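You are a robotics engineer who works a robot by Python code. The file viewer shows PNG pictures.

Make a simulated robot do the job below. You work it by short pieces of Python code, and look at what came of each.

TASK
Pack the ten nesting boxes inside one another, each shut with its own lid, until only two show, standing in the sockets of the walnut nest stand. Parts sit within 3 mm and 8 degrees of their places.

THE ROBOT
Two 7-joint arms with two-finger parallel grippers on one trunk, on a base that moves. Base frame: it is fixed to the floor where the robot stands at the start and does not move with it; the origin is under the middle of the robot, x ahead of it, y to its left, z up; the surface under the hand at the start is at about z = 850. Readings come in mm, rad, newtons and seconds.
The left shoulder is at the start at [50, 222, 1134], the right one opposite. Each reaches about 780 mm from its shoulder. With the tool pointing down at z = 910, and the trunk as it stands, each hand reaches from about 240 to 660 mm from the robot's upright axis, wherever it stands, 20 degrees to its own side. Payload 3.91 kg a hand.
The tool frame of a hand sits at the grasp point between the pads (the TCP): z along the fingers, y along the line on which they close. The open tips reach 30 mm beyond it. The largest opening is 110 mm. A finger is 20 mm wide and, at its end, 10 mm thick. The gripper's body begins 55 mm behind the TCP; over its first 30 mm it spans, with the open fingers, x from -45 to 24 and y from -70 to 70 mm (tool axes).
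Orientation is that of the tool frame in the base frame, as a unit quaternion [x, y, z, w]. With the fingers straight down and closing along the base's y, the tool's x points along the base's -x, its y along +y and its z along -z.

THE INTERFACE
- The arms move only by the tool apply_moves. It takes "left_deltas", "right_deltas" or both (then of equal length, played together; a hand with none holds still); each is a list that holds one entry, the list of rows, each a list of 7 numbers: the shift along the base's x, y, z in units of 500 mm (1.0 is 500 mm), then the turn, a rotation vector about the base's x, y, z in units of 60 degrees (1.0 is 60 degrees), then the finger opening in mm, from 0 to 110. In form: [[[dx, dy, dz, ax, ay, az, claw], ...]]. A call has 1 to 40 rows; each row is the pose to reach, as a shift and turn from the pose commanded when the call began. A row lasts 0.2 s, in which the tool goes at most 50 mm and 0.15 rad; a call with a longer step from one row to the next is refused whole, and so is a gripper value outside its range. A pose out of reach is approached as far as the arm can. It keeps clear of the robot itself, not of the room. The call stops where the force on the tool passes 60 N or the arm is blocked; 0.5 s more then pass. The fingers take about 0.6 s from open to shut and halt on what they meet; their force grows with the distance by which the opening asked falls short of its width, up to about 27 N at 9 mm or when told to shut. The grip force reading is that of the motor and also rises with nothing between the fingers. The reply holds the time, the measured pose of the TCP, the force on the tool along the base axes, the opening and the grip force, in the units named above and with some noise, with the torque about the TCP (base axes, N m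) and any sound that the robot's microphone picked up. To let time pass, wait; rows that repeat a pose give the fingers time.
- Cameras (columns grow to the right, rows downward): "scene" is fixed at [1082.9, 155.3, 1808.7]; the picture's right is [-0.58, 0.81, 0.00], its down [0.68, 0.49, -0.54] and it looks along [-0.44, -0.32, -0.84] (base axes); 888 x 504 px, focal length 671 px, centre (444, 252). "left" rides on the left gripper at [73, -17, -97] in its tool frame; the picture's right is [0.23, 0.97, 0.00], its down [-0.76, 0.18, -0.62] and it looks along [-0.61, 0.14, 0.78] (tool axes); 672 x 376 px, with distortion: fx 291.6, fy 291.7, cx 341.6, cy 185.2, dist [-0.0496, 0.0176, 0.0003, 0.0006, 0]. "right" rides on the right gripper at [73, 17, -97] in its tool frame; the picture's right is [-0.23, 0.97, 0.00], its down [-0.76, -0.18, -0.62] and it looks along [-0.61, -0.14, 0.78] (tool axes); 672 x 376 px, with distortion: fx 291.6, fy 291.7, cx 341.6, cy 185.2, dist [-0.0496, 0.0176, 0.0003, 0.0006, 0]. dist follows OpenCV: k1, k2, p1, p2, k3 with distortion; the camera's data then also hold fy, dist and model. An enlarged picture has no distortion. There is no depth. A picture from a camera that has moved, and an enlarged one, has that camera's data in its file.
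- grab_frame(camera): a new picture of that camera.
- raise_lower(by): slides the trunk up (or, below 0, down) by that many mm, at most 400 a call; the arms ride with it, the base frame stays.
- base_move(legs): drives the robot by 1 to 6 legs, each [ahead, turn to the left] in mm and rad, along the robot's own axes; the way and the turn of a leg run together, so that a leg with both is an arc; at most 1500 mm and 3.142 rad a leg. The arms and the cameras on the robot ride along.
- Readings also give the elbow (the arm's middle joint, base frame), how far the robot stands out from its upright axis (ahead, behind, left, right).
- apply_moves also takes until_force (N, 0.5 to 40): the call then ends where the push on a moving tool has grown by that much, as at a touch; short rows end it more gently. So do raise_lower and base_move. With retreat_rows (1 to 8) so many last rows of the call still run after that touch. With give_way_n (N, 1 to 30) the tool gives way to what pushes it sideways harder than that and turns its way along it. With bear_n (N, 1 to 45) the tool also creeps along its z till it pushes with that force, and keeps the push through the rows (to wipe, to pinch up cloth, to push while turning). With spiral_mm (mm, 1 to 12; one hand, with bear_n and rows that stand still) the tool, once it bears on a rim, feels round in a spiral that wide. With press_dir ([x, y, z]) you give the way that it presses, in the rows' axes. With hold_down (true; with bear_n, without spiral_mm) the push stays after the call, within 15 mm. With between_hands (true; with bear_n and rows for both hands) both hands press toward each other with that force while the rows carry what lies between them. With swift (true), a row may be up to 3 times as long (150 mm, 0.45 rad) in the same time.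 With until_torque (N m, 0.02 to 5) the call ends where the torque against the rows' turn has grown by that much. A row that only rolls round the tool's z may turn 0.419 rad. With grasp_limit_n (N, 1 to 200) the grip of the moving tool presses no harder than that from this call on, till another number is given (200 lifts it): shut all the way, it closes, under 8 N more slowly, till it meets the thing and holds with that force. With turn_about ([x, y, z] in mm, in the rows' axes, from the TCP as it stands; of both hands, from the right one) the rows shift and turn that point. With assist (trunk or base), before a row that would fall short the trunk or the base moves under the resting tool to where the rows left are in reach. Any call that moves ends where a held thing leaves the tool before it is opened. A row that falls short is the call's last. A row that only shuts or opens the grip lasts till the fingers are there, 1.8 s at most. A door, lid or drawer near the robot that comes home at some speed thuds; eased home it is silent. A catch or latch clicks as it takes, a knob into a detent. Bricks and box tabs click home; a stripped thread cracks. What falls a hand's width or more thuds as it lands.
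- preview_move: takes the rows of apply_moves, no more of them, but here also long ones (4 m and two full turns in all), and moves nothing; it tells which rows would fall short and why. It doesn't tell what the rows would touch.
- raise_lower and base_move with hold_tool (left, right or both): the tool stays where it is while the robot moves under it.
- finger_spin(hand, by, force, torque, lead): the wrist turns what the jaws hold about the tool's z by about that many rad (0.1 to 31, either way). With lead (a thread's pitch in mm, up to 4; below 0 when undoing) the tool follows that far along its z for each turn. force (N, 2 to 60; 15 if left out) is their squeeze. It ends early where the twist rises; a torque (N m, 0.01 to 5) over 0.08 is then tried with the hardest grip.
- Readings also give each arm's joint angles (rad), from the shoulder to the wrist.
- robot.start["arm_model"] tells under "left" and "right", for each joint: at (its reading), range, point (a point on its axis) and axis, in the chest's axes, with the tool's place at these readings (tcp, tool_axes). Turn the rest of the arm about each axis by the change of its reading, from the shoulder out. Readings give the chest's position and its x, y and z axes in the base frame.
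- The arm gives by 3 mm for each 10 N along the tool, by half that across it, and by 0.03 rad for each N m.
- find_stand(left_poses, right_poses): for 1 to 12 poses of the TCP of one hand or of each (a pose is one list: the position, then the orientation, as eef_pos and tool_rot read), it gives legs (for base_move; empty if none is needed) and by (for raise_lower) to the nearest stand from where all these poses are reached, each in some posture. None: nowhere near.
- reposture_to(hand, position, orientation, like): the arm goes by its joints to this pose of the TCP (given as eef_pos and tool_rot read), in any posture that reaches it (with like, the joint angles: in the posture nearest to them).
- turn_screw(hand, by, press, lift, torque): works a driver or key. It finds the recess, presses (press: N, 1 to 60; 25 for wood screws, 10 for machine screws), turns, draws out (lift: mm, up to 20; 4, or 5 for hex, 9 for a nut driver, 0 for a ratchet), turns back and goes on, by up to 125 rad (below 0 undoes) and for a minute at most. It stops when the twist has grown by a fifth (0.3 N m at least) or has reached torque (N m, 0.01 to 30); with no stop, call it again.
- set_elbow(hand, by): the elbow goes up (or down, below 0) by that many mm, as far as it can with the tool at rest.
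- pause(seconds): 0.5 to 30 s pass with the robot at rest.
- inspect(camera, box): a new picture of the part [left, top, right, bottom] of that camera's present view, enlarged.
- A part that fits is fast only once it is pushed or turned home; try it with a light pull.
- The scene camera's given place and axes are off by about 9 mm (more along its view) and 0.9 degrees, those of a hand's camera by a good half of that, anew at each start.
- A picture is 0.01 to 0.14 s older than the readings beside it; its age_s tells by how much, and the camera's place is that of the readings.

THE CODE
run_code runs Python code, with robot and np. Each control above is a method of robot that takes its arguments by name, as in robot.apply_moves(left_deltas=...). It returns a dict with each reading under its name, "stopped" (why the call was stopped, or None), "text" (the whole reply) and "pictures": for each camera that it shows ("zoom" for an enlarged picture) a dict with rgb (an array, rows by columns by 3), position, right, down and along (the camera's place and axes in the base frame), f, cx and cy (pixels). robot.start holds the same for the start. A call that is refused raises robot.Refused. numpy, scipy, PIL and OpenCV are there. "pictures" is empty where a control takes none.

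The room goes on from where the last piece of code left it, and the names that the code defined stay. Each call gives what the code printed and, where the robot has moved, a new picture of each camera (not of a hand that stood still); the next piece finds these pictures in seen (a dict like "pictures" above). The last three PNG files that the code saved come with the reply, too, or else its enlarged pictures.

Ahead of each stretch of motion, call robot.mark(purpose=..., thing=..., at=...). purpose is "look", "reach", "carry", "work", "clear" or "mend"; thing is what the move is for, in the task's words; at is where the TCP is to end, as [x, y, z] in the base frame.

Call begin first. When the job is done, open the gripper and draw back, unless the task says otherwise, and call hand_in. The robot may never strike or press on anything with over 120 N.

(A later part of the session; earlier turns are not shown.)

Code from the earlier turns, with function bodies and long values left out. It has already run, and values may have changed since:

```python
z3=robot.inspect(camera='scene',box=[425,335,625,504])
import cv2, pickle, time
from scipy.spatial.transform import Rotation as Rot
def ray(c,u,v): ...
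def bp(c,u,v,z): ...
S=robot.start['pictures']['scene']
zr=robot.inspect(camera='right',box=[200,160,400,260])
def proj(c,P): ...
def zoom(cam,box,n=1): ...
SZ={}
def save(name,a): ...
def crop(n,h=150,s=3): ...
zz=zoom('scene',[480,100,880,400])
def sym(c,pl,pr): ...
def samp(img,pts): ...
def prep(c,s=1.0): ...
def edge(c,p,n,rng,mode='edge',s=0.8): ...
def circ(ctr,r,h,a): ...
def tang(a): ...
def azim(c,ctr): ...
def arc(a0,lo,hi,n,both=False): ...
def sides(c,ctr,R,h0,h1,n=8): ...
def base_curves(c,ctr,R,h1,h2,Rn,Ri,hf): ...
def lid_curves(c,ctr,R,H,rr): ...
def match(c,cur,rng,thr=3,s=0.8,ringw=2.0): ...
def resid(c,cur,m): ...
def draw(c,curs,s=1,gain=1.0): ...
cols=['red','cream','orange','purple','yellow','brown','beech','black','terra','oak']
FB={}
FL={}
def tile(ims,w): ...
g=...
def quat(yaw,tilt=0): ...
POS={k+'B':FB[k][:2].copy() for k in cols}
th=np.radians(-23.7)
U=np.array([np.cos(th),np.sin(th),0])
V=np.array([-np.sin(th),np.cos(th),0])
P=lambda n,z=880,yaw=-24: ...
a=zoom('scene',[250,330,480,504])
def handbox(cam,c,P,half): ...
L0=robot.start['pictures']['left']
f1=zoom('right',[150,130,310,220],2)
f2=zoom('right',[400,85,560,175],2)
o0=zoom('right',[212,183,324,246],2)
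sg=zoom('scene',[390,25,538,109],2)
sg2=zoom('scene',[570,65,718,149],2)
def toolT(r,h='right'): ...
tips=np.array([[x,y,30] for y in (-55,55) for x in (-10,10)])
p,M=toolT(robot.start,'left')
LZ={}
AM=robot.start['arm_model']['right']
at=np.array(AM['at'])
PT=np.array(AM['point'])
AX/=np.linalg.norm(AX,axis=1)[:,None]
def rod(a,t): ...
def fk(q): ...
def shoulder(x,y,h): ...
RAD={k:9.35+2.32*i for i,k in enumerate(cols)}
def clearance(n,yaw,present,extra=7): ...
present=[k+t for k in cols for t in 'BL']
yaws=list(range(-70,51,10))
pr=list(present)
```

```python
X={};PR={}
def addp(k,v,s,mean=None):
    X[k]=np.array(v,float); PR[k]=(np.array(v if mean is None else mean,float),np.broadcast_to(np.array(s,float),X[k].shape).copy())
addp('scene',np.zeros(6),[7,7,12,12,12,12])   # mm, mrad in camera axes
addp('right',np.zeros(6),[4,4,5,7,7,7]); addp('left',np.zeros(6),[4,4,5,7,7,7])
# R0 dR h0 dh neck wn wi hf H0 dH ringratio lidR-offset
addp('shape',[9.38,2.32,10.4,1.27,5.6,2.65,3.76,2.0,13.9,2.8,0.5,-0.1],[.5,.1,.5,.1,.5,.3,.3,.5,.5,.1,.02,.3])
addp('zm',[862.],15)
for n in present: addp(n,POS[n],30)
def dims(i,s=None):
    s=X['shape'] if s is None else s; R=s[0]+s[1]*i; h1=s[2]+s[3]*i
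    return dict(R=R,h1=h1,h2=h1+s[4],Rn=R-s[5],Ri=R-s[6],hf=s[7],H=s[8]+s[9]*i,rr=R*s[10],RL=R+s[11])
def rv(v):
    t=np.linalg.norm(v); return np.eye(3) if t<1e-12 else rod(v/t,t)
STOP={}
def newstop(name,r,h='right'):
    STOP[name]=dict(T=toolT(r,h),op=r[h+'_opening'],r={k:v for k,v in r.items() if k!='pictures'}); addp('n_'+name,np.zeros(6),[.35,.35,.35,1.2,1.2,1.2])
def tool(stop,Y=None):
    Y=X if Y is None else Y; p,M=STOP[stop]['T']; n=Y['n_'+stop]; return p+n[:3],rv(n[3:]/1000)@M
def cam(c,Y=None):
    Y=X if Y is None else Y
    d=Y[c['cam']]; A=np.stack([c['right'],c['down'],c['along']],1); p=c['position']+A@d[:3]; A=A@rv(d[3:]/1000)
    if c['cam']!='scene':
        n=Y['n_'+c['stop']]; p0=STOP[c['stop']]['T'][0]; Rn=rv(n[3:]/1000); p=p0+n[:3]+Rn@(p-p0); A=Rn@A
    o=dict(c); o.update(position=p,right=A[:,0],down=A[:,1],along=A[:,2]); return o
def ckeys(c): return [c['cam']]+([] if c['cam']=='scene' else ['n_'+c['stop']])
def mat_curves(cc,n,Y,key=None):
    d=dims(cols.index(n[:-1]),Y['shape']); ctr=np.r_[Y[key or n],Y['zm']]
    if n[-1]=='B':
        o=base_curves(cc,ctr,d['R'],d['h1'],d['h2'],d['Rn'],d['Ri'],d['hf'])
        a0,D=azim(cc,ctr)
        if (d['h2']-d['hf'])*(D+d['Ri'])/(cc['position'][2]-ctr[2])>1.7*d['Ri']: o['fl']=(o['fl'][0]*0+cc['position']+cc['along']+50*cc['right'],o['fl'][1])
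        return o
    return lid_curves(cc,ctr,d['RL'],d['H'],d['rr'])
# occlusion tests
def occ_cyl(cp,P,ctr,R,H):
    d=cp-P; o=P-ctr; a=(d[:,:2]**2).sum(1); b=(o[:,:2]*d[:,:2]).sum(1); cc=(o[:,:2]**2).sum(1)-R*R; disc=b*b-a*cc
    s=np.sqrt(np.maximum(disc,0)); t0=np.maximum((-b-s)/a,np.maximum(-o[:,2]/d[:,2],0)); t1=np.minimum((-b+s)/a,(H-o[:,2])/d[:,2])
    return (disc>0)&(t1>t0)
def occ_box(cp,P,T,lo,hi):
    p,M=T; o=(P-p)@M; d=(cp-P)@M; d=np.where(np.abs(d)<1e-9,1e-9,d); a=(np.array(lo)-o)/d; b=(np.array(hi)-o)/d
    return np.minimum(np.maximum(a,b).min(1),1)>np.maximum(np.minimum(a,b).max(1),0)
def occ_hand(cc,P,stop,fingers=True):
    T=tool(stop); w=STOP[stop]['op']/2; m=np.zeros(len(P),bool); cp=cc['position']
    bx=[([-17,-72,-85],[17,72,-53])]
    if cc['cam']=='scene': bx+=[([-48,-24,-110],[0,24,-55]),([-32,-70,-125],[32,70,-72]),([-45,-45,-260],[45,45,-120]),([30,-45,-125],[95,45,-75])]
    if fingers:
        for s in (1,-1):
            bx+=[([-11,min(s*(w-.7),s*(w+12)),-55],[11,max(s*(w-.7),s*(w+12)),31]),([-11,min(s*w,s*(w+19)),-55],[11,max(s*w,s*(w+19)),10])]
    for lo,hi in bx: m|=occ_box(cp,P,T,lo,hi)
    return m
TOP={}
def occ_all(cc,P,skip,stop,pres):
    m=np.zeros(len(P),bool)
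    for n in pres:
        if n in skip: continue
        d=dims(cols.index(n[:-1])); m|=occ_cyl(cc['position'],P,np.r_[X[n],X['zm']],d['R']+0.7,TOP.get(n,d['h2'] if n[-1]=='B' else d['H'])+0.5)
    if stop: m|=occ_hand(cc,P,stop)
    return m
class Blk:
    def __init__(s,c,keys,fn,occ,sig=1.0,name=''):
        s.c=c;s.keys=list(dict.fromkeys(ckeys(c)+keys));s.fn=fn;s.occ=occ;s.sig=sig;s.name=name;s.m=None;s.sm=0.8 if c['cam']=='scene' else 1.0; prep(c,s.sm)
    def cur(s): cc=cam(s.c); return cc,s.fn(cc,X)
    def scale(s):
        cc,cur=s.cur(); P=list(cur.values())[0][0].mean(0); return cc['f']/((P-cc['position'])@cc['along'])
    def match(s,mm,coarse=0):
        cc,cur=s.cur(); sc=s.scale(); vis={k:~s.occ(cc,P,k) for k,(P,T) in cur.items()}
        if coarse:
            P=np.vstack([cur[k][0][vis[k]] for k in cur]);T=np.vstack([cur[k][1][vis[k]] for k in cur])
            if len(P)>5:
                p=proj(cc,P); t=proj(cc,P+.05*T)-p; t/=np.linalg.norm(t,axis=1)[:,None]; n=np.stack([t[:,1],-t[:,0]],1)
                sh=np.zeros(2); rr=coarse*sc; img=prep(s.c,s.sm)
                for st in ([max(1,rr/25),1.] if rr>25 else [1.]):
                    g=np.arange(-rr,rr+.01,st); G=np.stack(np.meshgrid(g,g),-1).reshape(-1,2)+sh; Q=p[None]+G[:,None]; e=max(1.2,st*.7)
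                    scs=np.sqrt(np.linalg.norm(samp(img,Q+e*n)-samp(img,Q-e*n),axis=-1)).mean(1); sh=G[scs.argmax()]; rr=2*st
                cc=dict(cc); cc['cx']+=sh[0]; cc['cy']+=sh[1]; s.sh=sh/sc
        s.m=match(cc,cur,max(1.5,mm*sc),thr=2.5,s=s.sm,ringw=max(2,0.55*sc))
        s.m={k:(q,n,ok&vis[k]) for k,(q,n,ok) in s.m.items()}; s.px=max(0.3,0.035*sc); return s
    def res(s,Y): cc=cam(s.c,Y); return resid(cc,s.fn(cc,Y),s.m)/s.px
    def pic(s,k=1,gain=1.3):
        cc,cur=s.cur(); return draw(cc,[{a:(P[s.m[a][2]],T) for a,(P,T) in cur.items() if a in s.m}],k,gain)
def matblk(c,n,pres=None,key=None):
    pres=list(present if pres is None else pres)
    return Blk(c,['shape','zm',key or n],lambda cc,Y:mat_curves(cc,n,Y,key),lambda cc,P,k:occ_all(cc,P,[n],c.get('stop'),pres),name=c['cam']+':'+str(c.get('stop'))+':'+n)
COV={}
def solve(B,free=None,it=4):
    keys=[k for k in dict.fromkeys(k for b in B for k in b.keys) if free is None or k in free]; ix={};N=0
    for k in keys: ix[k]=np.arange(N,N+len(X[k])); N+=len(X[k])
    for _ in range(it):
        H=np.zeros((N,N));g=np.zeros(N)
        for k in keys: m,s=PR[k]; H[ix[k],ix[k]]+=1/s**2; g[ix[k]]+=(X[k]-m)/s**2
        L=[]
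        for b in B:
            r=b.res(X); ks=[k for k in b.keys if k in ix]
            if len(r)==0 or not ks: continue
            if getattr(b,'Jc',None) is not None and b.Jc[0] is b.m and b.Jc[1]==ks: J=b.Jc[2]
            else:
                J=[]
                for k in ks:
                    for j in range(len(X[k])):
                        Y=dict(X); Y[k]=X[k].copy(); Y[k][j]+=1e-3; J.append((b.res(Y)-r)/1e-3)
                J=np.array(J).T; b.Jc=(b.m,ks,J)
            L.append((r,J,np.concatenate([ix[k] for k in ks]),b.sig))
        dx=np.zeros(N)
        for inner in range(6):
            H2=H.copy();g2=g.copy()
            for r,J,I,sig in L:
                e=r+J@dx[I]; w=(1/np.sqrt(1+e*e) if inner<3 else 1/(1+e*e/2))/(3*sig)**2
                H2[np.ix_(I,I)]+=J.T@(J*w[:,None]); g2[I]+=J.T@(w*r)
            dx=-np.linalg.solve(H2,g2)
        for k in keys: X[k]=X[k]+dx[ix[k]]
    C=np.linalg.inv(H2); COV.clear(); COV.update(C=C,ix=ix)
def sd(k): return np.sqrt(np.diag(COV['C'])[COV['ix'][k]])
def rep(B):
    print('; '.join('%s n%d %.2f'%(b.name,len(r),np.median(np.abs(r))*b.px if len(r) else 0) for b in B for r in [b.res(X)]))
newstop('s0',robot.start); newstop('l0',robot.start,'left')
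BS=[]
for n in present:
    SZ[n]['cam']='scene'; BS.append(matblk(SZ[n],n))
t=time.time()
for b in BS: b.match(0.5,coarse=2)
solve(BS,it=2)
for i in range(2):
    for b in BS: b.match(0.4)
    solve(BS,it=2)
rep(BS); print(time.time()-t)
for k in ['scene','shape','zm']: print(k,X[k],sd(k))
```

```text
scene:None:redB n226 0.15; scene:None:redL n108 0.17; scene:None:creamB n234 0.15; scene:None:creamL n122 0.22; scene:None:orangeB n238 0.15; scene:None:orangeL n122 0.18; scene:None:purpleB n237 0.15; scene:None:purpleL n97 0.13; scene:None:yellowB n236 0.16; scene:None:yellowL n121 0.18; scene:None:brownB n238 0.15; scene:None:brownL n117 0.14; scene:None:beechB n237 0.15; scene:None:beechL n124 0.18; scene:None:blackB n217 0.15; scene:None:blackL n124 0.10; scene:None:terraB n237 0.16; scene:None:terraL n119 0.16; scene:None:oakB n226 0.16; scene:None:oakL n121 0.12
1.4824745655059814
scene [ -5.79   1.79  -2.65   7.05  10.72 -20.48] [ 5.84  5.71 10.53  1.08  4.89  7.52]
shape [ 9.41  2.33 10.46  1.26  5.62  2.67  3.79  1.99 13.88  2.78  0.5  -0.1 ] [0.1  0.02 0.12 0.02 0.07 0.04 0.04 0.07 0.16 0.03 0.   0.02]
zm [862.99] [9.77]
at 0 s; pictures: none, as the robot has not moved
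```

```python
addp('fing',[10,30,0.],[.7,.7,.7])
def finger_curves(cc,Y,stop,sides_=(-1,1)):
    p,M=tool(stop,Y); hw,zt,dy=Y['fing']; w=STOP[stop]['op']/2+dy+Y['op_'+stop][0]; o={}
    for s in sides_:
        xs=np.linspace(-8.5,8.5,14); zs=np.linspace(-10,28,20)
        o['t%d'%s]=(p+np.stack([xs,0*xs+s*w,0*xs+zt],1)@M.T,np.tile(M[:,0],(14,1)))
        sx=-np.sign((cc['position']-p)@M[:,0])
        o['f%d'%s]=(p+np.stack([0*zs+sx*hw,0*zs+s*w,zs],1)@M.T,np.tile(M[:,2],(20,1)))
        o['n%d'%s]=(p+np.stack([0*zs-sx*hw,0*zs+s*w,zs],1)@M.T,np.tile(M[:,2],(20,1)))
    return o
def fingblk(c,stop,sd_=(-1,1),sig=1.5):
    if 'op_'+stop not in X: addp('op_'+stop,[0.],.2)
    return Blk(c,['fing','op_'+stop,'n_'+stop],lambda cc,Y:finger_curves(cc,Y,stop,sd_),lambda cc,P,k:np.zeros(len(P),bool),sig=sig,name='fing:'+c['cam']+stop)
for c in (f1,f2,o0): c['cam']='right';c['stop']='s0'
for c in LZ.values(): c['cam']='left';c['stop']='l0'
sg['cam']=sg2['cam']='scene'
BF=[fingblk(f1,'s0',(-1,)),fingblk(f2,'s0',(1,)),fingblk(sg,'s0',(-1,)),fingblk(sg2,'l0',(-1,))]
BH=[matblk(o0,'orangeB')]+[matblk(LZ[n],n) for n in ['oakL','purpleB','redL','purpleL','yellowB','terraB']]
class Pt:
    def __init__(s,c,keys,fn,uv,px=2): s.c=c;s.keys=list(dict.fromkeys(ckeys(c)+keys));s.fn=fn;s.uv=np.array(uv,float);s.px=px*30;s.sig=1/90;s.name='pt';s.m=None
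    def res(s,Y): s.Jc=None; return (proj(cam(s.c,Y),s.fn(Y))-s.uv)/s.px
def tp(stop,q): return lambda Y:(lambda T:T[0]+T[1]@np.array(q,float))(tool(stop,Y))
def op_(n,h): return lambda Y:np.r_[Y[n],Y['zm']+h]
PTS=[Pt(f1,[],tp('s0',[10,-55,30]),[740/2,109/2]),Pt(f1,[],tp('s0',[-10,-55,30]),[862/2,343/2]),Pt(f2,[],tp('s0',[10,55,30]),[388/2,(872-756)/2]),Pt(f2,[],tp('s0',[-10,55,30]),[389/2,(1160-756)/2]),
 Pt(sg,['n_s0'],tp('s0',[-10,-55,30]),[248,279]),Pt(sg,['n_s0'],tp('s0',[10,-55,30]),[287,243]),Pt(sg2,['n_l0'],tp('l0',[-10,-55,30]),[1073-888,214]),
 Pt(LZ['oakL'],['oakL','zm'],op_('oakL',39),[279,205]),Pt(LZ['yellowB'],['yellowB','zm'],op_('yellowB',21),[320,572-378])]
c_=dict(zr['pictures']['zoom'],cam='right',stop='s0'); PTS.append(Pt(c_,['orangeB','zm'],op_('orangeB',18.6),[229,248]))
solve(BS+PTS,it=3); print([p.res(X)*p.px for p in PTS])
for k in ['scene','right','left','zm']: print(k,X[k],sd(k))
for b in BF+BH: b.match(0.7,coarse=1.5)
solve(BS+BF+BH,it=2)
for i in range(2):
    for b in BS+BF+BH: b.match(0.4)
    solve(BS+BF+BH,it=2)
rep(BF+BH)
for k in ['scene','right','left','zm','fing','shape','redL','redB']: print(k,X[k],sd(k))
save('a.png',tile([b.pic() for b in BF[:2]+BH[:4]],2)); save('b.png',tile([b.pic() for b in BF[2:]],2))
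```

```text
[array([-1.06, -2.02]), array([1.74, 2.33]), array([-0.33, -1.68]), array([0.03, 2.04]), array([-0.57,  0.36]), array([0.49, 0.06]), array([0.04, 0.04]), array([0.01, 0.96]), array([ 0.02, -0.56]), array([-0.45, -0.61])]
scene [ -5.12   8.22   6.54   6.6    9.44 -22.6 ] [2.91 1.29 3.68 1.02 1.85 2.53]
right [ 1.03  3.55 -7.77 -0.69 -0.49  2.26] [0.9  0.87 0.39 5.56 4.97 2.55]
left [ 0.42  6.43  5.05 -7.42  3.8  -4.39] [2.75 2.82 3.65 5.57 4.41 5.19]
zm [867.99] [1.08]
fing:rights0 n44 0.16; fing:rights0 n53 0.18; fing:scenes0 n54 0.44; fing:scenel0 n54 0.17; right:s0:orangeB n183 0.14; left:l0:oakL n98 0.18; left:l0:purpleB n222 0.23; left:l0:redL n114 0.46; left:l0:purpleL n32 0.25; left:l0:yellowB n71 0.26; left:l0:terraB n169 0.20
scene [ -8.41   5.2    2.88   3.76  11.2  -20.59] [2.02 0.96 2.62 0.61 1.28 1.6 ]
right [ 0.42  4.62 -8.83  3.14  2.8   5.25] [0.31 0.53 0.79 2.21 1.88 0.85]
left [  0.42   4.11   6.32 -11.95   0.45  -6.54] [0.47 1.35 0.78 1.37 1.79 1.91]
zm [868.54] [0.9]
fing [ 9.82 30.18  0.62] [0.05 0.68 0.26]
shape [ 9.25  2.3  10.36  1.27  5.51  2.64  3.74  2.   13.46  2.77  0.5  -0.03] [0.03 0.01 0.05 0.01 0.03 0.02 0.02 0.06 0.07 0.01 0.   0.02]
redL [ 629.01 -386.46] [0.78 0.71]
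redB [ 513.22 -484.74] [0.57 0.71]
at 0 s; pictures: a.png, b.png
```

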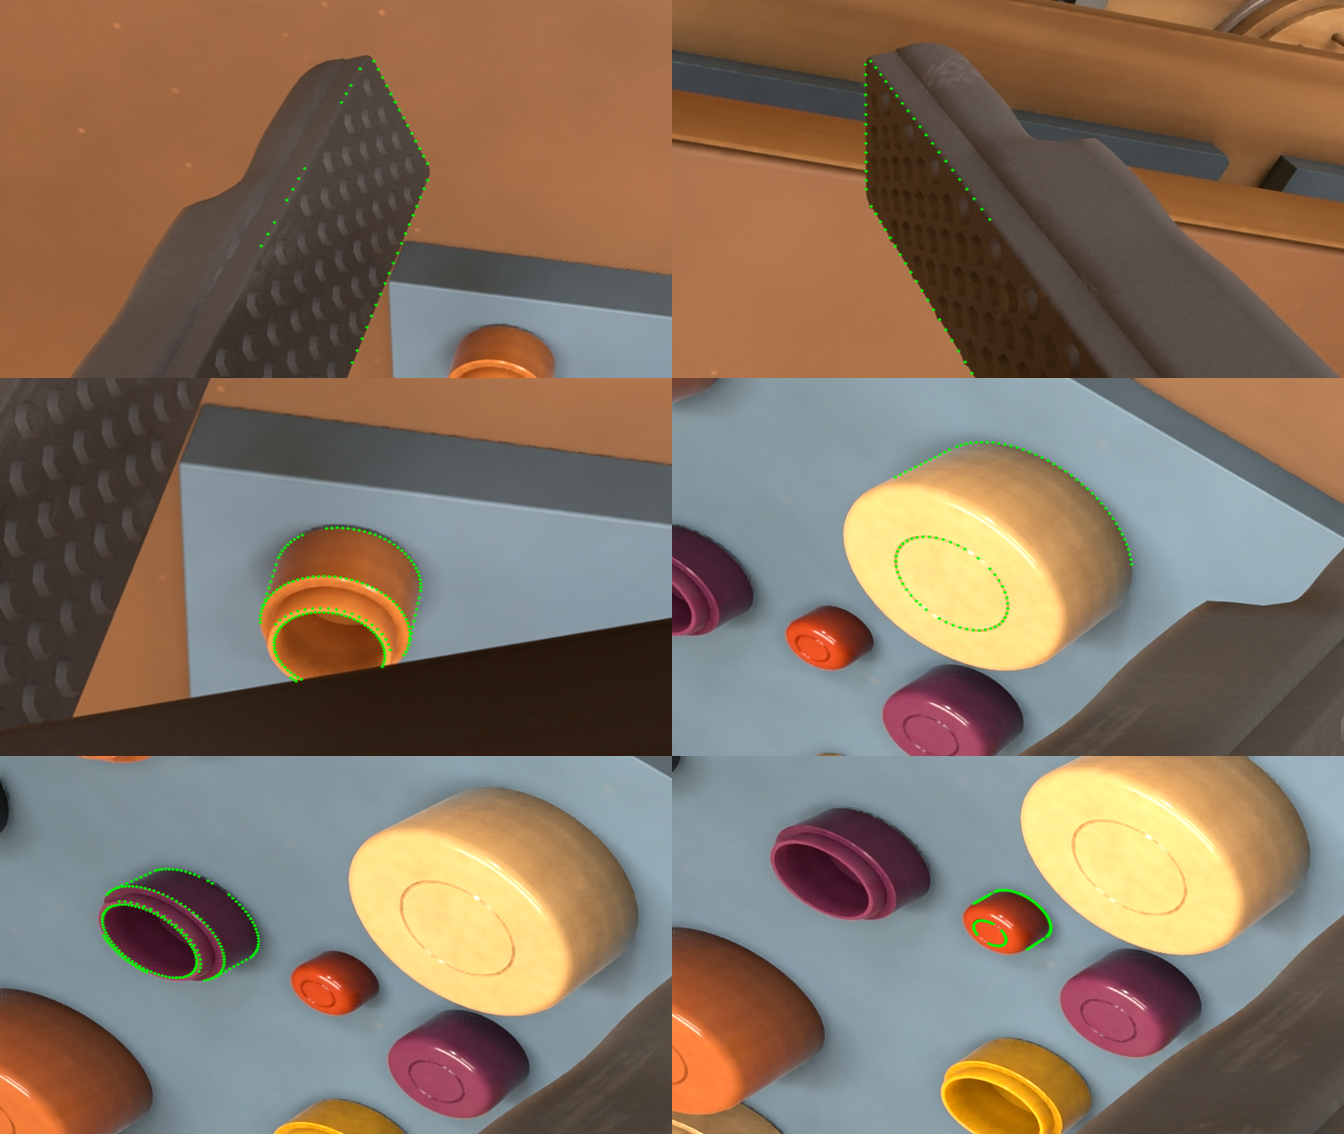

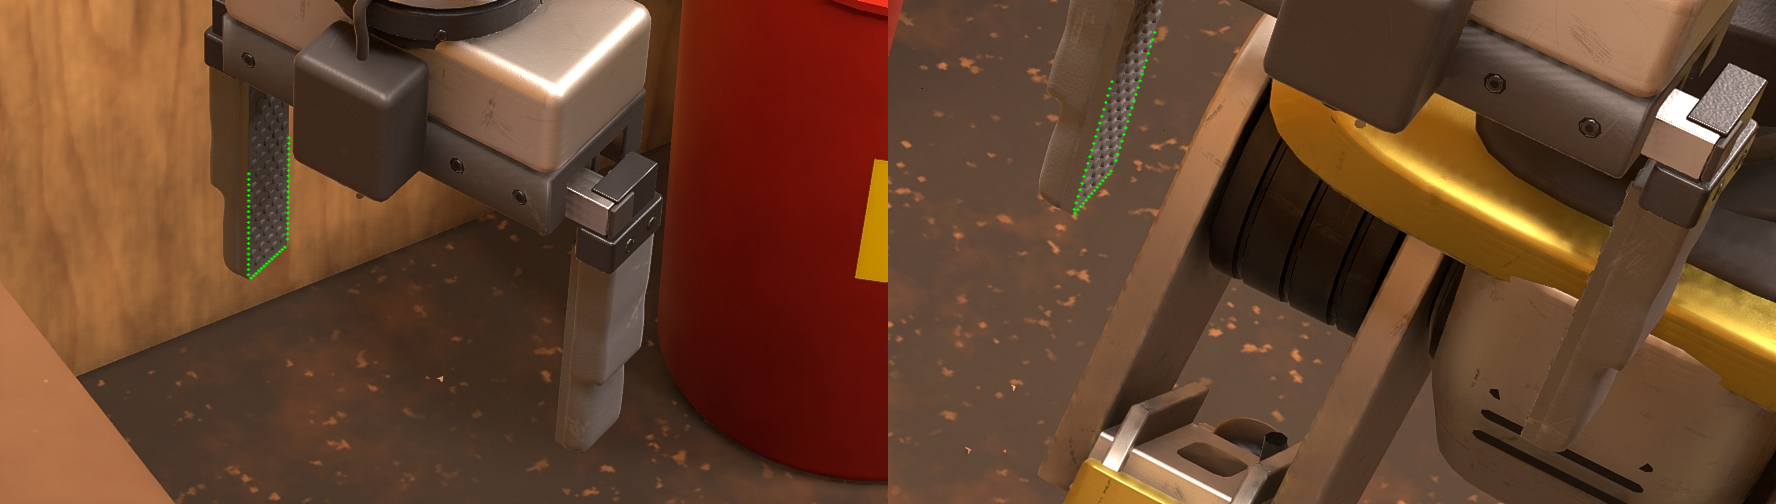

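```python
def sock_curves(cc,Y,n):
    x,y,R=Y[n]; zt,dep,ch=Y['sock']; ctr=np.array([x,y,zt]); a0,D=azim(cc,ctr); o={}
    a=arc(a0,-180,176,70); o['top']=(circ(ctr,R+ch,0,a),tang(a))
    a=arc(a0,125,235,30); o['fl']=(circ(ctr,R,-dep,a),tang(a))
    a=arc(a0,100,260,30); o['ch']=(circ(ctr,R,-ch,a),tang(a))
    return o
addp('sock',[880,5,1.2],[10,3,1]); addp('sockS',[757,15,28.5],[20,20,2]); addp('sockL',[757,120,30.8],[20,20,2])
for n,uv in [('sockS',(493,397)),('sockL',(556,439))]:
    SZ[n]=zoom('scene',[uv[0]-74,uv[1]-42,uv[0]+74,uv[1]+42],3); SZ[n]['cam']='scene'
c3=dict(z3['pictures']['zoom'],cam='scene')
sp=lambda n:(lambda Y:np.r_[Y[n][:2],Y['sock'][0]])
P2=[Pt(c3,['sockS','sock'],sp('sockS'),[349.5,185.5]),Pt(c3,['sockL','sock'],sp('sockL'),[538,311.5]),Pt(LZ['stand'],['sockS','sock'],sp('sockS'),[865-672,596-378]),Pt(LZ['stand'],['sockL','sock'],sp('sockL'),[1113-672,636-378])]
solve(P2,free=['sockS','sockL','sock']); print(X['sockS'],X['sockL'],X['sock'])
def sockblk(c,n): return Blk(c,[n,'sock'],lambda cc,Y:sock_curves(cc,Y,n),lambda cc,P,k:occ_all(cc,P,[],c.get('stop'),[]),name=c['cam']+n)
BK=[sockblk(SZ[n],n) for n in ['sockS','sockL']]+[sockblk(LZ['stand'],n) for n in ['sockS','sockL']]
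for r_ in [1.2,0.8,0.5,0.4]:
    for b in BK: b.match(r_)
    solve(BK,free=['sockS','sockL','sock'],it=2)
rep(BK); print(X['sockS'],X['sockL'],X['sock'])
save('a.png',np.hstack([cv2.resize(SZ['sockL']['rgb'][92:412,284:604]*2,None,fx=3,fy=3,interpolation=cv2.INTER_CUBIC),BK[1].pic(3,2)[276:1236,852:1812]]))
Sc=cam(dict(S,cam='scene')); zzc=cam(dict(zz,cam='scene'))
E=np.array([bp(Sc,*p,852) for p in [(334,0),(404,87),(735,504)]]); d=E[2]-E[0]; th=-np.arctan2(d[0],d[1]); U=np.array([np.cos(th),np.sin(th),0]); V=np.array([-np.sin(th),np.cos(th),0]); print(np.degrees(th),E@U)
print('knee',sym(zzc,(510,318),(360,235)), 'wheel',bp(zzc,548,378,100))
for n in POS: POS[n]=X[n][:2].copy()
for st in [(182,-75,35),(185,-65,35),(190,-70,33),(195,-55,30)]:
    s=shoulder(*st); rel=np.radians(st[2])-th; ur=np.array(st[:2])@U[:2]
    print(st,s,'knee',round(ur+215*np.cos(rel)+160*np.sin(rel)),'wheel',round(ur+100*np.cos(rel)+225*np.sin(rel)),{n:int(np.linalg.norm(POS[n]-s)) for n in ['creamL','creamB','beechB','oakL','brownB','terraB','orangeB','sockS','sockL']})
```

```text
[756.71  15.57  28.5 ] [755.57 119.63  30.8 ] [891.84   5.     1.2 ]
scenesockS n129 0.21; scenesockL n130 0.23; leftsockS n125 0.36; leftsockL n120 0.69
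[756.63  15.86  27.94] [755.28 119.58  30.32] [892.2    6.87   1.51]
-22.7765037644032 [478.51 477.15 478.51]
knee (array([121.34, 121.78, 422.6 ]), array([-0.71,  1.24,  0.75, -1.3 ])) wheel [-40.02 219.62 100.  ]
(182, -75, 35) [ 350.29 -228.17] knee 447 wheel 441 {'creamL': 540, 'creamB': 501, 'beechB': 508, 'oakL': 242, 'brownB': 268, 'terraB': 257, 'orangeB': 265, 'sockS': 473, 'sockL': 533}
(185, -65, 35) [ 353.29 -218.17] knee 446 wheel 439 {'creamL': 545, 'creamB': 501, 'beechB': 512, 'oakL': 243, 'brownB': 265, 'terraB': 263, 'orangeB': 272, 'sockS': 466, 'sockL': 525}
(190, -70, 33) [ 352.84 -228.95] knee 456 wheel 445 {'creamL': 538, 'creamB': 498, 'beechB': 506, 'oakL': 239, 'brownB': 266, 'terraB': 255, 'orangeB': 263, 'sockS': 472, 'sockL': 532}
(195, -55, 30) [ 349.3  -222.26] knee 459 wheel 441 {'creamL': 545, 'creamB': 504, 'beechB': 512, 'oakL': 245, 'brownB': 269, 'terraB': 262, 'orangeB': 271, 'sockS': 471, 'sockL': 530}
at 0 s; pictures: a.png
```

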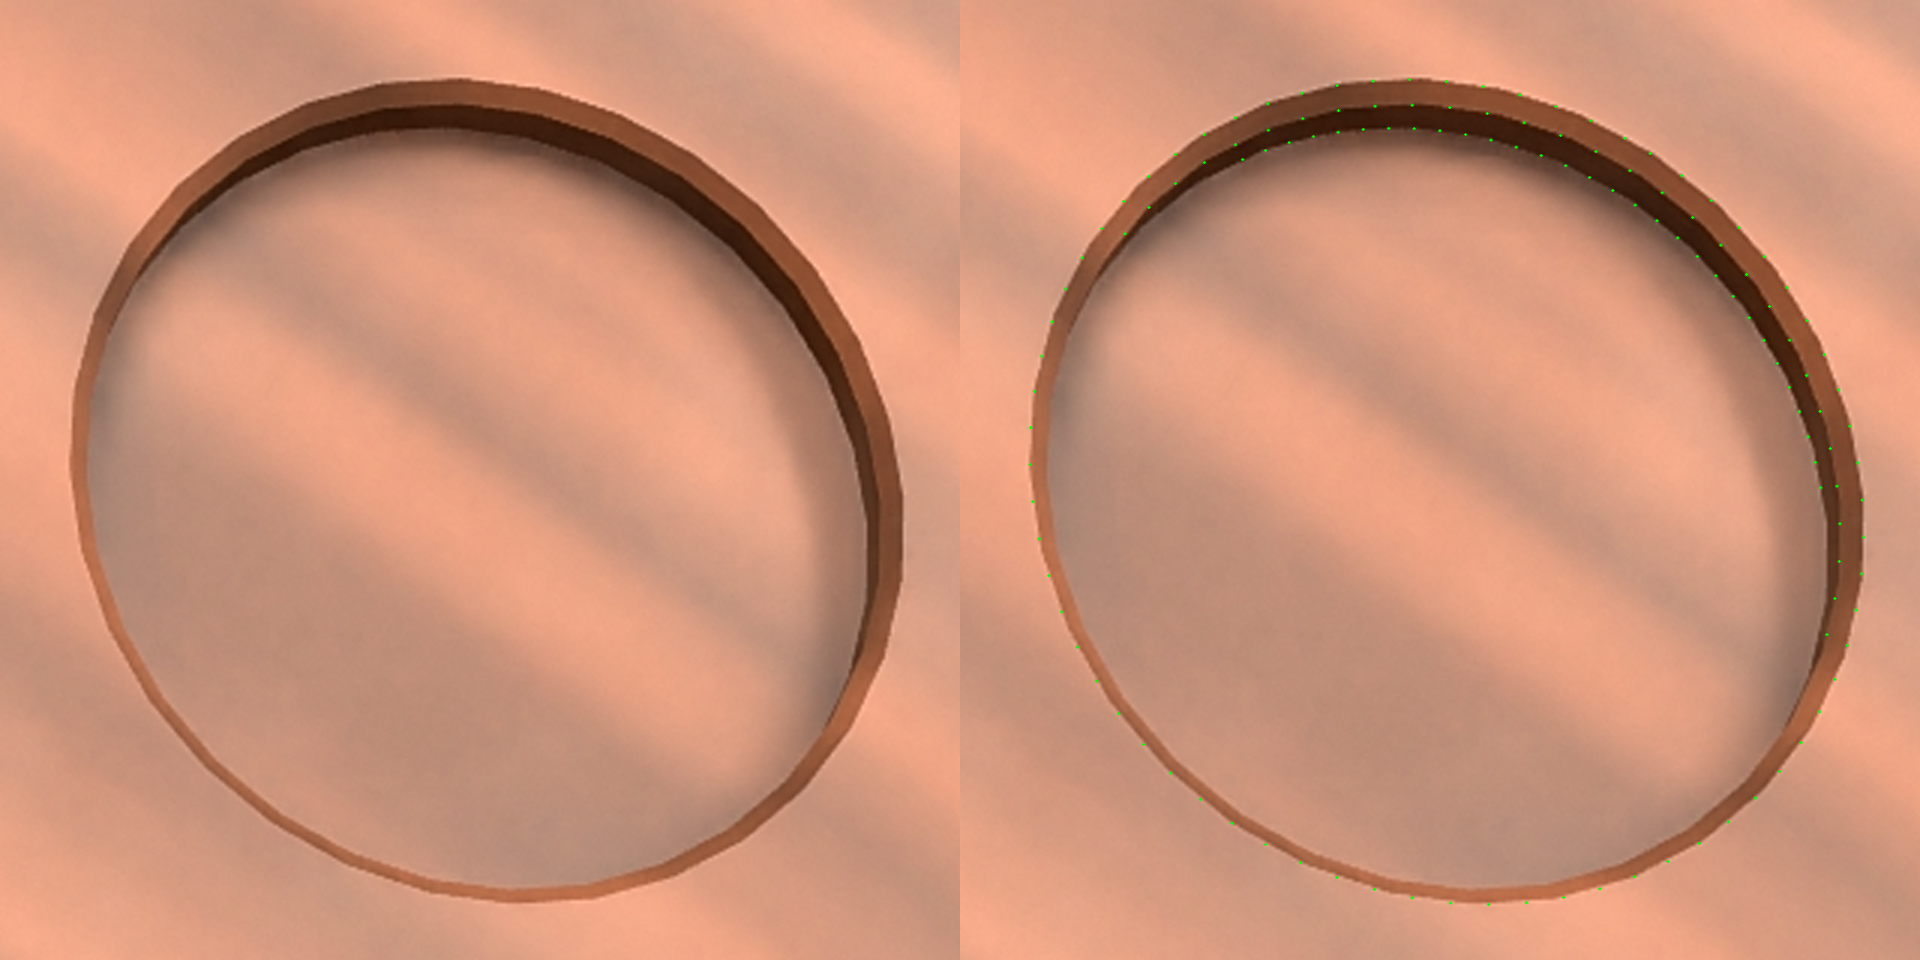

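```python
LAST={}
def show(r):
    LAST['r']=r; p,M=toolT(r)
    yaw=np.degrees(np.arctan2(-M[1,0],-M[0,0]))
    print('t',r['time_s'],'stop',r['stopped'],'pos',p,'yaw %.2f'%yaw,'zaxis(mrad)',M[:2,2]*1000,'F',r['right_force'],'T',r['right_ft_torque'],'open',r['right_opening'],'grip',r['right_grasp_force'])
    ex=[k for k in r if k not in robot.start]
    if ex: print('   ',{k:r[k] for k in ex})
def full(r): print({k:r[k] for k in ['right_joint angles','right_elbow','robot x, y, heading','chest position','chest axes','left_eef_pos'] if k in r})
robot.mark(purpose='reach',thing='lid of the smallest (red) nesting box',at=[629,-386,901])
r=robot.base_move(legs=[[0,-0.345],[200,0]]); show(r); full(r); print(r['text'])
```

```text
t 3.3 stop None pos [ 386.9 -508.5 1000. ] yaw -19.81 zaxis(mrad) [0. 0.] F [0.0, 0.0, -0.4] T [-0.01, 0.02, 0.0] open 109.7 grip 0.0
{'right_joint angles': [-0.216, 1.941, 0.232, 2.14, 1.88, -1.379, 0.621], 'right_elbow': [107.8, -569.3, 1240.4], 'robot x, y, heading': [189.9, -67.7, -0.349], 'chest position': [189.2, -68.7, 1133.6], 'chest axes': [[0.941, -0.3384, -0.0001], [0.3384, 0.941, 0.0], [0.0001, 0.0, 1.0]], 'left_eef_pos': [566.2, -210.8, 1182.4]}
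time_s: 3.3
left_eef_pos: [566.2, -210.8, 1182.4]
left_tool_rot: [0.172, 0.985, 0.0, 0.0]
left_force: [0.7, 0.5, -0.1]
left_ft_torque: [0.02, 0.01, -0.01]
left_opening: 110.0
left_grasp_force: 0.1
left_joint angles: [2.061, 0.154, -1.419, 1.335, 2.009, -1.883, 1.29]
left_elbow: [564.0, 59.1, 1275.9]
right_eef_pos: [386.9, -508.5, 1000.0]
right_tool_rot: [0.172, 0.985, 0.0, 0.0]
right_force: [0.0, 0.0, -0.4]
right_ft_torque: [-0.01, 0.02, 0.0]
right_opening: 109.7
right_grasp_force: 0.0
right_joint angles: [-0.216, 1.941, 0.232, 2.14, 1.88, -1.379, 0.621]
right_elbow: [107.8, -569.3, 1240.4]
trunk travel left (down, up): [-376.0, 107.0]
robot x, y, heading: [189.9, -67.7, -0.349]
stands out: [449.0, 293.0, 311.0, 571.0]
chest position: [189.2, -68.7, 1133.6]
chest axes: [[0.941, -0.3384, -0.0001], [0.3384, 0.941, 0.0], [0.0001, 0.0, 1.0]]
at 3 s; pictures: scene, right, left
```

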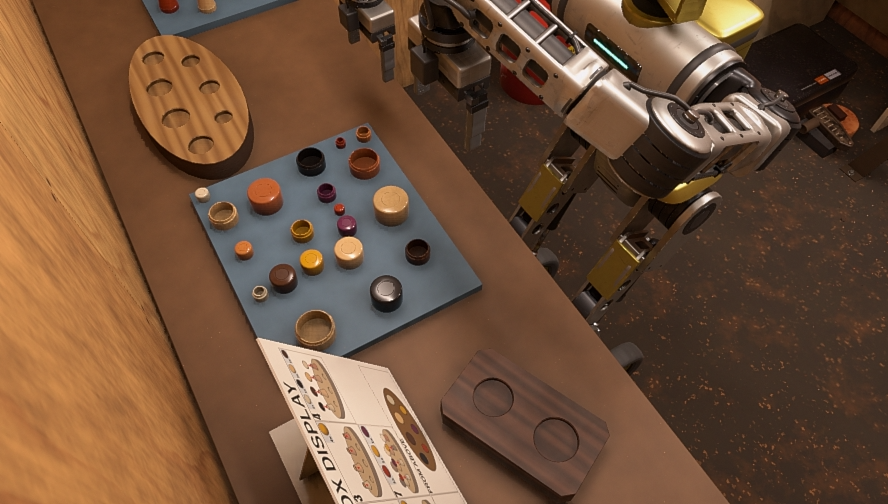

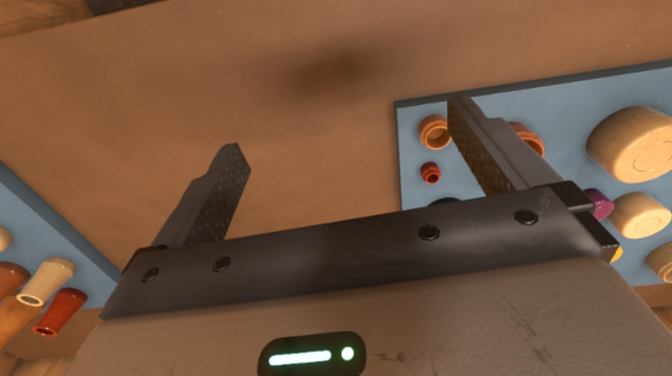

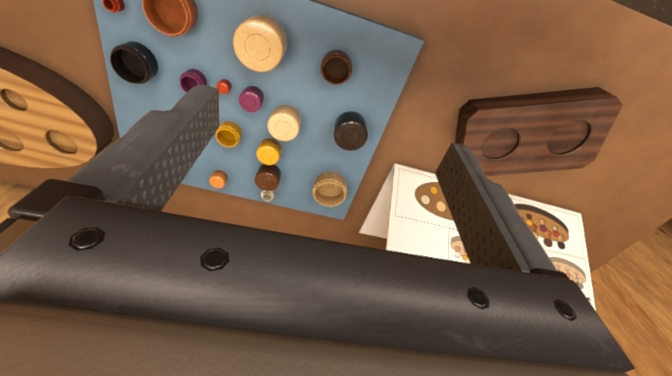

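```python
def shot(camn,stop,P,rad,n=1):
    base=dict(seen[camn] if camn in seen else robot.start['pictures'][camn]) if camn=='scene' else dict(STOP[stop]['pic'])
    base.update(cam=camn,stop=stop); cc=cam(base); P=np.array(P,float)
    W,H=(888,504) if camn=='scene' else (672,376); asp=888/504 if camn=='scene' else 672/378
    g=np.array([[1,0,0],[-1,0,0],[0,1,0],[0,-1,0],[0,0,1],[0,0,-1]]+[[a*.577,b*.577,c*.577] for a in(1,-1) for b in(1,-1) for c in(1,-1)])
    uv=proj(cc,P+rad*g); lo=uv.min(0);hi=uv.max(0); u,v=(lo+hi)/2
    hw=min(max((hi-lo)[0]/2,(hi-lo)[1]/2*asp,W/12),H/2*asp-0.01); hh=hw/asp; u=np.clip(u,hw,W-hw); v=np.clip(v,hh,H-hh)
    c=zoom(camn,[u-hw,v-hh,u+hw,v+hh],n); c.update(cam=camn,stop=stop); return c
def mkstop(name,r,h='right'):
    newstop(name,r,h)
    pic=r['pictures'].get(h) or robot.grab_frame(camera=h)['pictures'][h]
    STOP[name]['pic']={k:v for k,v in pic.items() if k!='rgb'}
def visible(camn,stop,pres,frac=0.7,margin=8):
    cc=cam(dict(STOP[stop]['pic'],cam=camn,stop=stop)); out=[]
    for n in pres:
        if n in TOP: continue
        if (np.r_[X[n],X['zm']]-cc['position'])@cc['along']<60: continue
        cur=mat_curves(cc,n,X); P=np.vstack([v[0] for k,v in cur.items() if k!='fl']); uv=proj(cc,P)
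        ok=(uv[:,0]>margin)&(uv[:,0]<672-margin)&(uv[:,1]>margin)&(uv[:,1]<376-margin)&~occ_all(cc,P,[n],stop,pres)
        p,M=tool(stop); d=(P-cc['position'])@M; o=(cc['position']-p)@M; ok&=(o[0]+d[:,0]*(-53-o[2])/d[:,2])>17
        if ok.mean()>frac: out.append((np.linalg.norm(P.mean(0)-cc['position']),n))
    return [n for _,n in sorted(out)]
def objshot(camn,stop,n,k=1):
    d=dims(cols.index(n[:-1])); h=d['h2'] if n[-1]=='B' else d['H']
    return matblk(shot(camn,stop,np.r_[X[n],X['zm']+h/2],np.hypot(d['R'],h/2)+4,k),n)
def survey(camn,stop,maxn=5,skip=()):
    return [objshot(camn,stop,n) for n in [m for m in visible(camn,stop,present) if m not in skip][:maxn]]
ALL=BS+BF+BH+BK
def refit(new,coarse=3,rematch=False,keys=('scene','right','zm','fing','shape')):
    for b in new: b.match(0.6,coarse=coarse)
    for b in new:
        if b not in ALL: ALL.append(b)
    solve(ALL,it=2)
    for i in range(2):
        for b in (ALL if rematch else new): b.match(0.4)
        solve(ALL,it=2)
    rep(new)
    for k in keys: print(k,X[k],sd(k))
mkstop('s1',r); mkstop('l1',r,'left')
new=survey('right','s1')+survey('left','l1',12)
new+=[sockblk(shot('left','l1',np.r_[X[n][:2],892],42),n) for n in ['sockS','sockL']]
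refit(new,rematch=True,keys=('scene','right','left','zm','fing','shape','n_s0','n_s1','n_l0','n_l1','sock','sockS','sockL'))
save('a.png',tile([b.pic() for b in new[:4]+new[-2:]],2))
r=robot.base_move(legs=[[0,0.925]]); show(r); full(r)
```

```text
right:s1:orangeB n184 0.20; right:s1:redB n219 0.18; right:s1:oakL n106 0.38; left:l1:brownB n236 0.22; left:l1:oakL n124 0.20; left:l1:blackL n119 0.16; left:l1:beechL n123 0.16; left:l1:purpleL n111 0.28; left:l1:yellowL n112 0.26; left:l1:yellowB n163 0.20; left:l1:blackB n237 0.19; left:l1:oakB n237 0.20; left:l1:brownL n84 0.27; left:l1:creamB n165 0.28; left:l1:orangeL n106 0.42; leftsockS n107 0.16; leftsockL n125 0.16
scene [ -7.27   6.5    5.96   5.54  10.14 -20.02] [1.16 0.68 1.75 0.22 0.73 1.  ]
right [ 0.02  4.12 -9.14 -0.82  5.28  5.52] [0.2  0.47 0.65 1.24 1.2  0.75]
left [  0.61   1.69   7.24 -12.03  -0.14 -11.1 ] [0.36 0.82 0.61 0.9  1.14 1.21]
zm [869.23] [0.79]
fing [ 9.84 30.15  0.58] [0.05 0.68 0.22]
shape [ 9.18  2.29 10.51  1.25  5.59  2.57  3.66  2.3  13.33  2.74  0.5   0.06] [0.02 0.   0.04 0.01 0.03 0.01 0.01 0.04 0.05 0.01 0.   0.01]
n_s0 [-0.2  -0.02 -0.09  0.19  0.6  -0.42] [0.26 0.24 0.27 1.03 1.06 1.02]
n_s1 [-0.12 -0.39  0.23 -0.47 -0.44  0.6 ] [0.29 0.3  0.29 0.89 1.03 0.97]
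n_l0 [ 0.54 -0.31 -0.3  -0.9  -0.79 -0.5 ] [0.29 0.3  0.25 0.84 0.87 0.84]
n_l1 [-0.25  0.7   0.15  1.07  0.05  0.81] [0.27 0.24 0.24 0.83 0.87 0.85]
sock [890.65   6.86   1.53] [0.78 0.05 0.02]
sockS [755.33  14.77  27.94] [0.92 0.61 0.05]
sockL [753.93 118.35  30.23] [1.01 0.71 0.05]
t 6.1 stop None pos [ 659.5 -179.8  999.9] yaw 32.88 zaxis(mrad) [0. 0.] F [0.0, 0.1, 0.0] T [0.02, 0.04, 0.05] open 109.7 grip 0.1
{'right_joint angles': [-0.22, 1.943, 0.232, 2.14, 1.88, -1.377, 0.621], 'right_elbow': [537.4, -436.8, 1236.7], 'robot x, y, heading': [192.0, -67.2, 0.573], 'chest position': [189.4, -68.9, 1133.6], 'chest axes': [[0.8415, 0.5403, 0.0001], [-0.5403, 0.8415, 0.0002], [0.0001, -0.0002, 1.0]], 'left_eef_pos': [533.8, 142.0, 1182.7]}
at 6 s; pictures: scene, right, left, a.png
```

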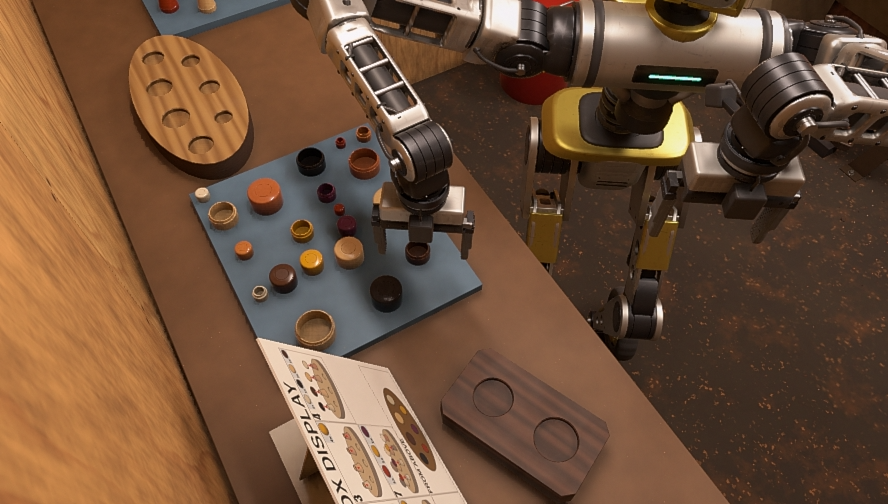

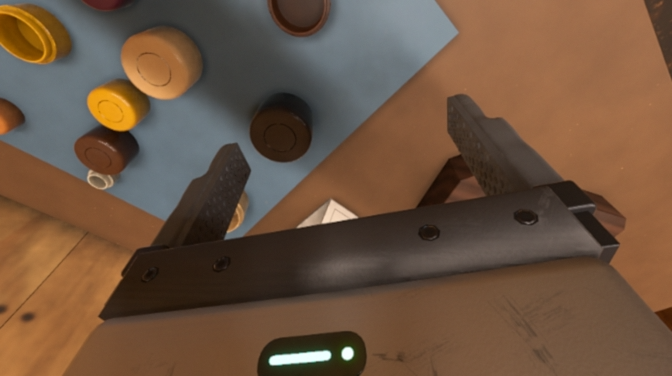

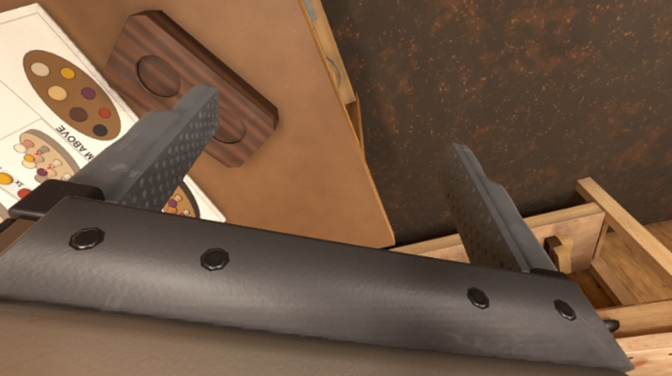

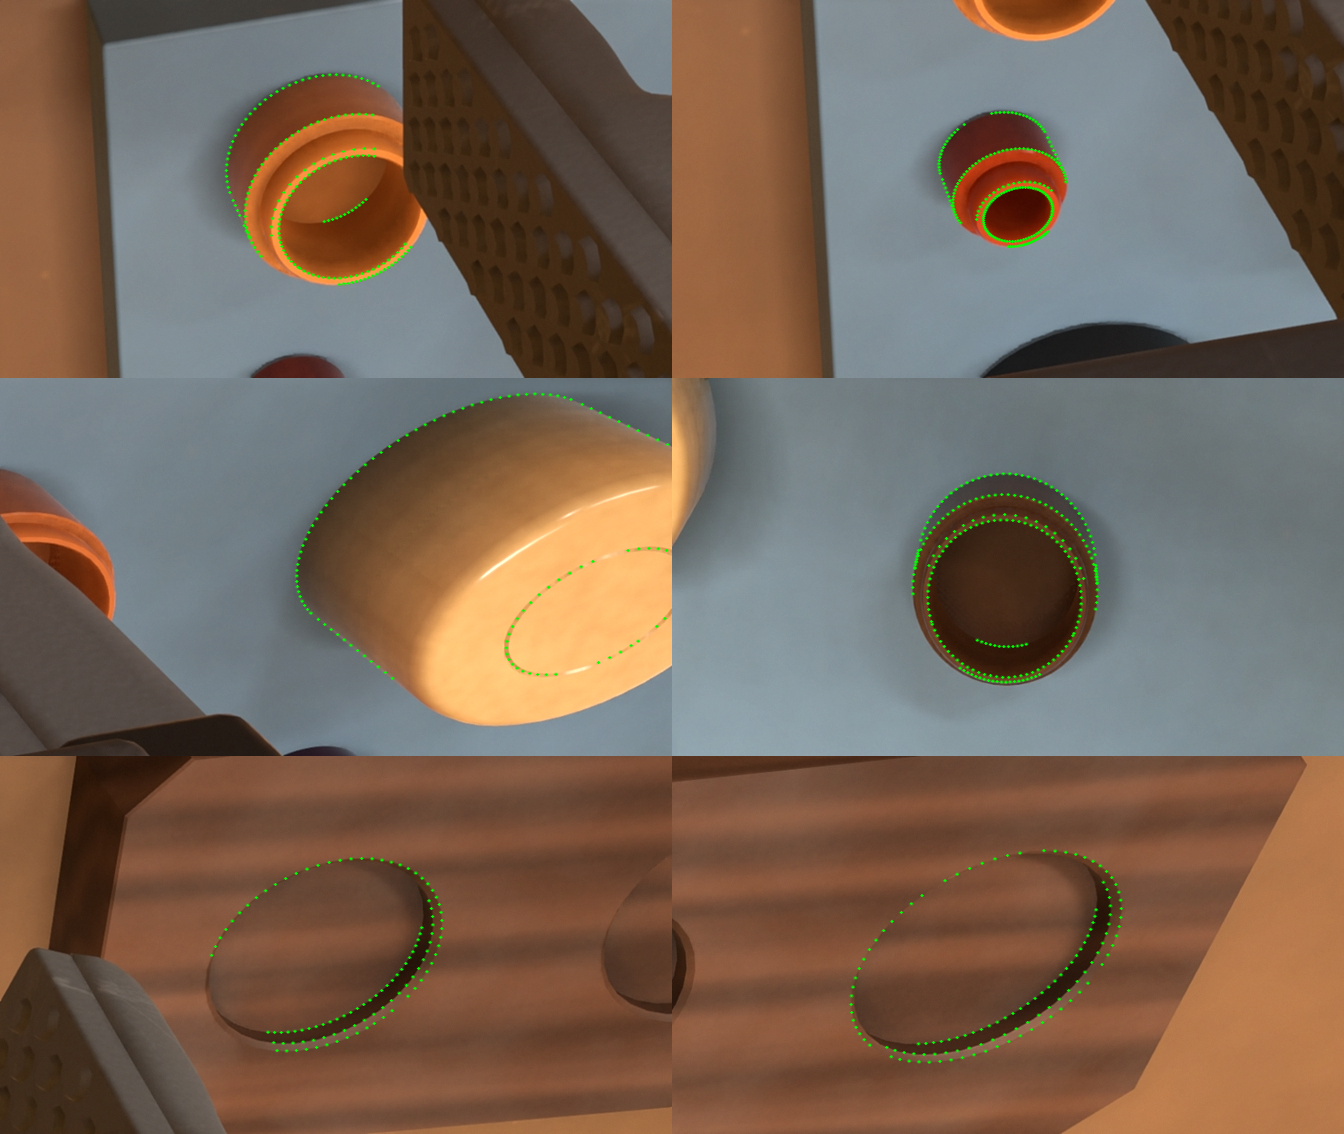

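```python
mkstop('s2',r)
new=survey('right','s2',6)
c=shot('scene','s2',tool('s2')[0]+[0,0,-15],70,2); new.append(fingblk(c,'s2',(-1,)))
refit(new,coarse=2,rematch=True,keys=('scene','right','zm','fing','shape','n_s0','n_s1','n_s2','redL'))
def Ryaw(y): return Rot.from_quat(quat(y))
CMD=dict(p=tool('s2')[0].copy(),R=Rot.from_matrix(tool('s2')[1]),op=110.)
def rows_from(ps,Rs,ops):
    return [[[float(a) for a in np.r_[(p-CMD['p'])/500,(R*CMD['R'].inv()).as_rotvec()/np.radians(60),o]] for p,R,o in zip(ps,Rs,ops)]]
def path(wps,R=None,op=None,vmax=44,acc=16,blend=25,opwin=(0,0.7),rotwin=(0.1,0.9),endacc=None):
    pts=[CMD['p']]+[np.array(w,float) for w in wps]; D=[pts[0]]
    for i in range(1,len(pts)-1):
        a,b,c=pts[i-1:i+2]; la=np.linalg.norm(b-a); lc=np.linalg.norm(c-b); ra=min(blend,la*(0.5 if i>1 else 0.6)); rc=min(blend*1.5,lc*(0.5 if i<len(pts)-2 else 0.6))
        if i==len(pts)-2 and len(pts)>3: ra,rc=min(blend*1.5,la*.5),min(blend,lc*.6)
        s=b+(a-b)/la*ra; e=b+(c-b)/lc*rc
        D+=[(1-t)**2*s+2*t*(1-t)*b+t*t*e for t in np.linspace(0,1,15)]
    D=np.array(D+[pts[-1]]); L=np.r_[0,np.cumsum(np.linalg.norm(np.diff(D,axis=0),axis=1)+1e-9)]; tot=L[-1]
    R=CMD['R'] if R is None else R; w=(R*CMD['R'].inv()).as_rotvec(); op=CMD['op'] if op is None else op; ea=endacc or acc
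    for n in range(1,41):
        k=np.arange(n); v=np.minimum(np.minimum((k+.7)*acc,(n-k-.5)*ea),vmax)
        if v.sum()<tot: continue
        s=np.cumsum(v)/v.sum(); f=np.clip((s-rotwin[0])/(rotwin[1]-rotwin[0]),0,1)
        if np.diff(np.r_[0,f]).max()*np.linalg.norm(w)<0.145: break
    ps=np.stack([np.interp(s*tot,L,D[:,j]) for j in range(3)],1); g=np.clip((s-opwin[0])/(opwin[1]-opwin[0]),0,1)
    return list(ps),[Rot.from_rotvec(w*a)*CMD['R'] for a in f],list(CMD['op']+(op-CMD['op'])*g)
def run(pl,**kw):
    ps,Rs,ops=pl; r=robot.apply_moves(right_deltas=rows_from(ps,Rs,ops),**kw)
    CMD.update(p=np.array(ps[-1]),R=Rs[-1],op=ops[-1]); show(r); print('   rows',len(ps),'meas-cmd',toolT(r)[0]-CMD['p'])
    if r['stopped']: print(r['text'])
    return r
def prev(pl): return robot.preview_move(right_deltas=rows_from(*pl))
print([(y,int(clearance('redL',y,present)[0]),int(clearance('redB',y,present,0)[0])) for y in range(35,90,5)])
seq=[('redL',55,901),('redB',55,911),('orangeB',55,913),('orangeL',20,905),('orangeB',20,918),('yellowB',0,920),('yellowL',0,908),('beechB',0,925),('beechL',10,910),('terraB',10,930),('terraL',10,912),('sockS',30,950),('creamL',-10,903),('creamB',-10,915),('purpleB',0,917),('brownB',10,925),('blackB',10,930),('oakB',0,935),('oakL',10,915),('oakL',10,945),('sockL',30,950)]
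pl=([np.r_[X[n][:2],z_] for n,y,z_ in seq],[Ryaw(y) for n,y,z_ in seq],[40]*len(seq))
print(prev((pl[0][:12],pl[1][:12],pl[2][:12]))['text']); print(prev((pl[0][11:],pl[1][11:],pl[2][11:]))['text'])
```

```text
right:s2:blackL n109 0.20; right:s2:beechL n121 0.21; right:s2:yellowL n100 0.24; right:s2:brownL n91 0.39; fing:scenes2 n43 0.56
scene [ -5.71   6.62   6.05   5.58   9.26 -21.26] [0.73 0.54 1.16 0.22 0.54 0.66]
right [ 0.1   4.2  -9.34 -0.21  4.87  4.06] [0.15 0.45 0.6  0.91 0.89 0.71]
zm [869.01] [0.75]
fing [ 9.9  30.15  0.63] [0.04 0.68 0.15]
shape [ 9.18  2.29 10.51  1.25  5.59  2.57  3.66  2.3  13.35  2.74  0.5   0.06] [0.01 0.   0.04 0.01 0.02 0.01 0.01 0.04 0.05 0.01 0.   0.01]
n_s0 [-0.22  0.14 -0.22  0.71  0.91 -0.02] [0.25 0.23 0.25 0.99 1.02 0.98]
n_s1 [ 0.   -0.29  0.13 -0.09 -0.77  0.81] [0.27 0.27 0.25 0.8  0.94 0.77]
n_s2 [ 0.03 -0.68  0.16 -1.8  -1.2   0.33] [0.31 0.25 0.24 0.83 0.84 0.76]
redL [ 628.43 -385.85] [0.29 0.24]
[(35, 5, 7), (40, 7, 7), (45, 9, 7), (50, 11, 8), (55, 12, 9), (60, 13, 9), (65, 13, 9), (70, 13, 9), (75, 12, 8), (80, 11, 7), (85, 9, 7)]
every row is in reach
right hand would fall short: row 10 (row 10: joint 1, 2 at its end (1 is at the shoulder); short by 88.0 mm and 0.07 rad; another posture of the arm reaches the last pose; with assist the robot looks for a place from which the rows are in reach)
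at 6 s; pictures: scene, 125_zoom.png, 126_zoom.png, 127_zoom.png
```

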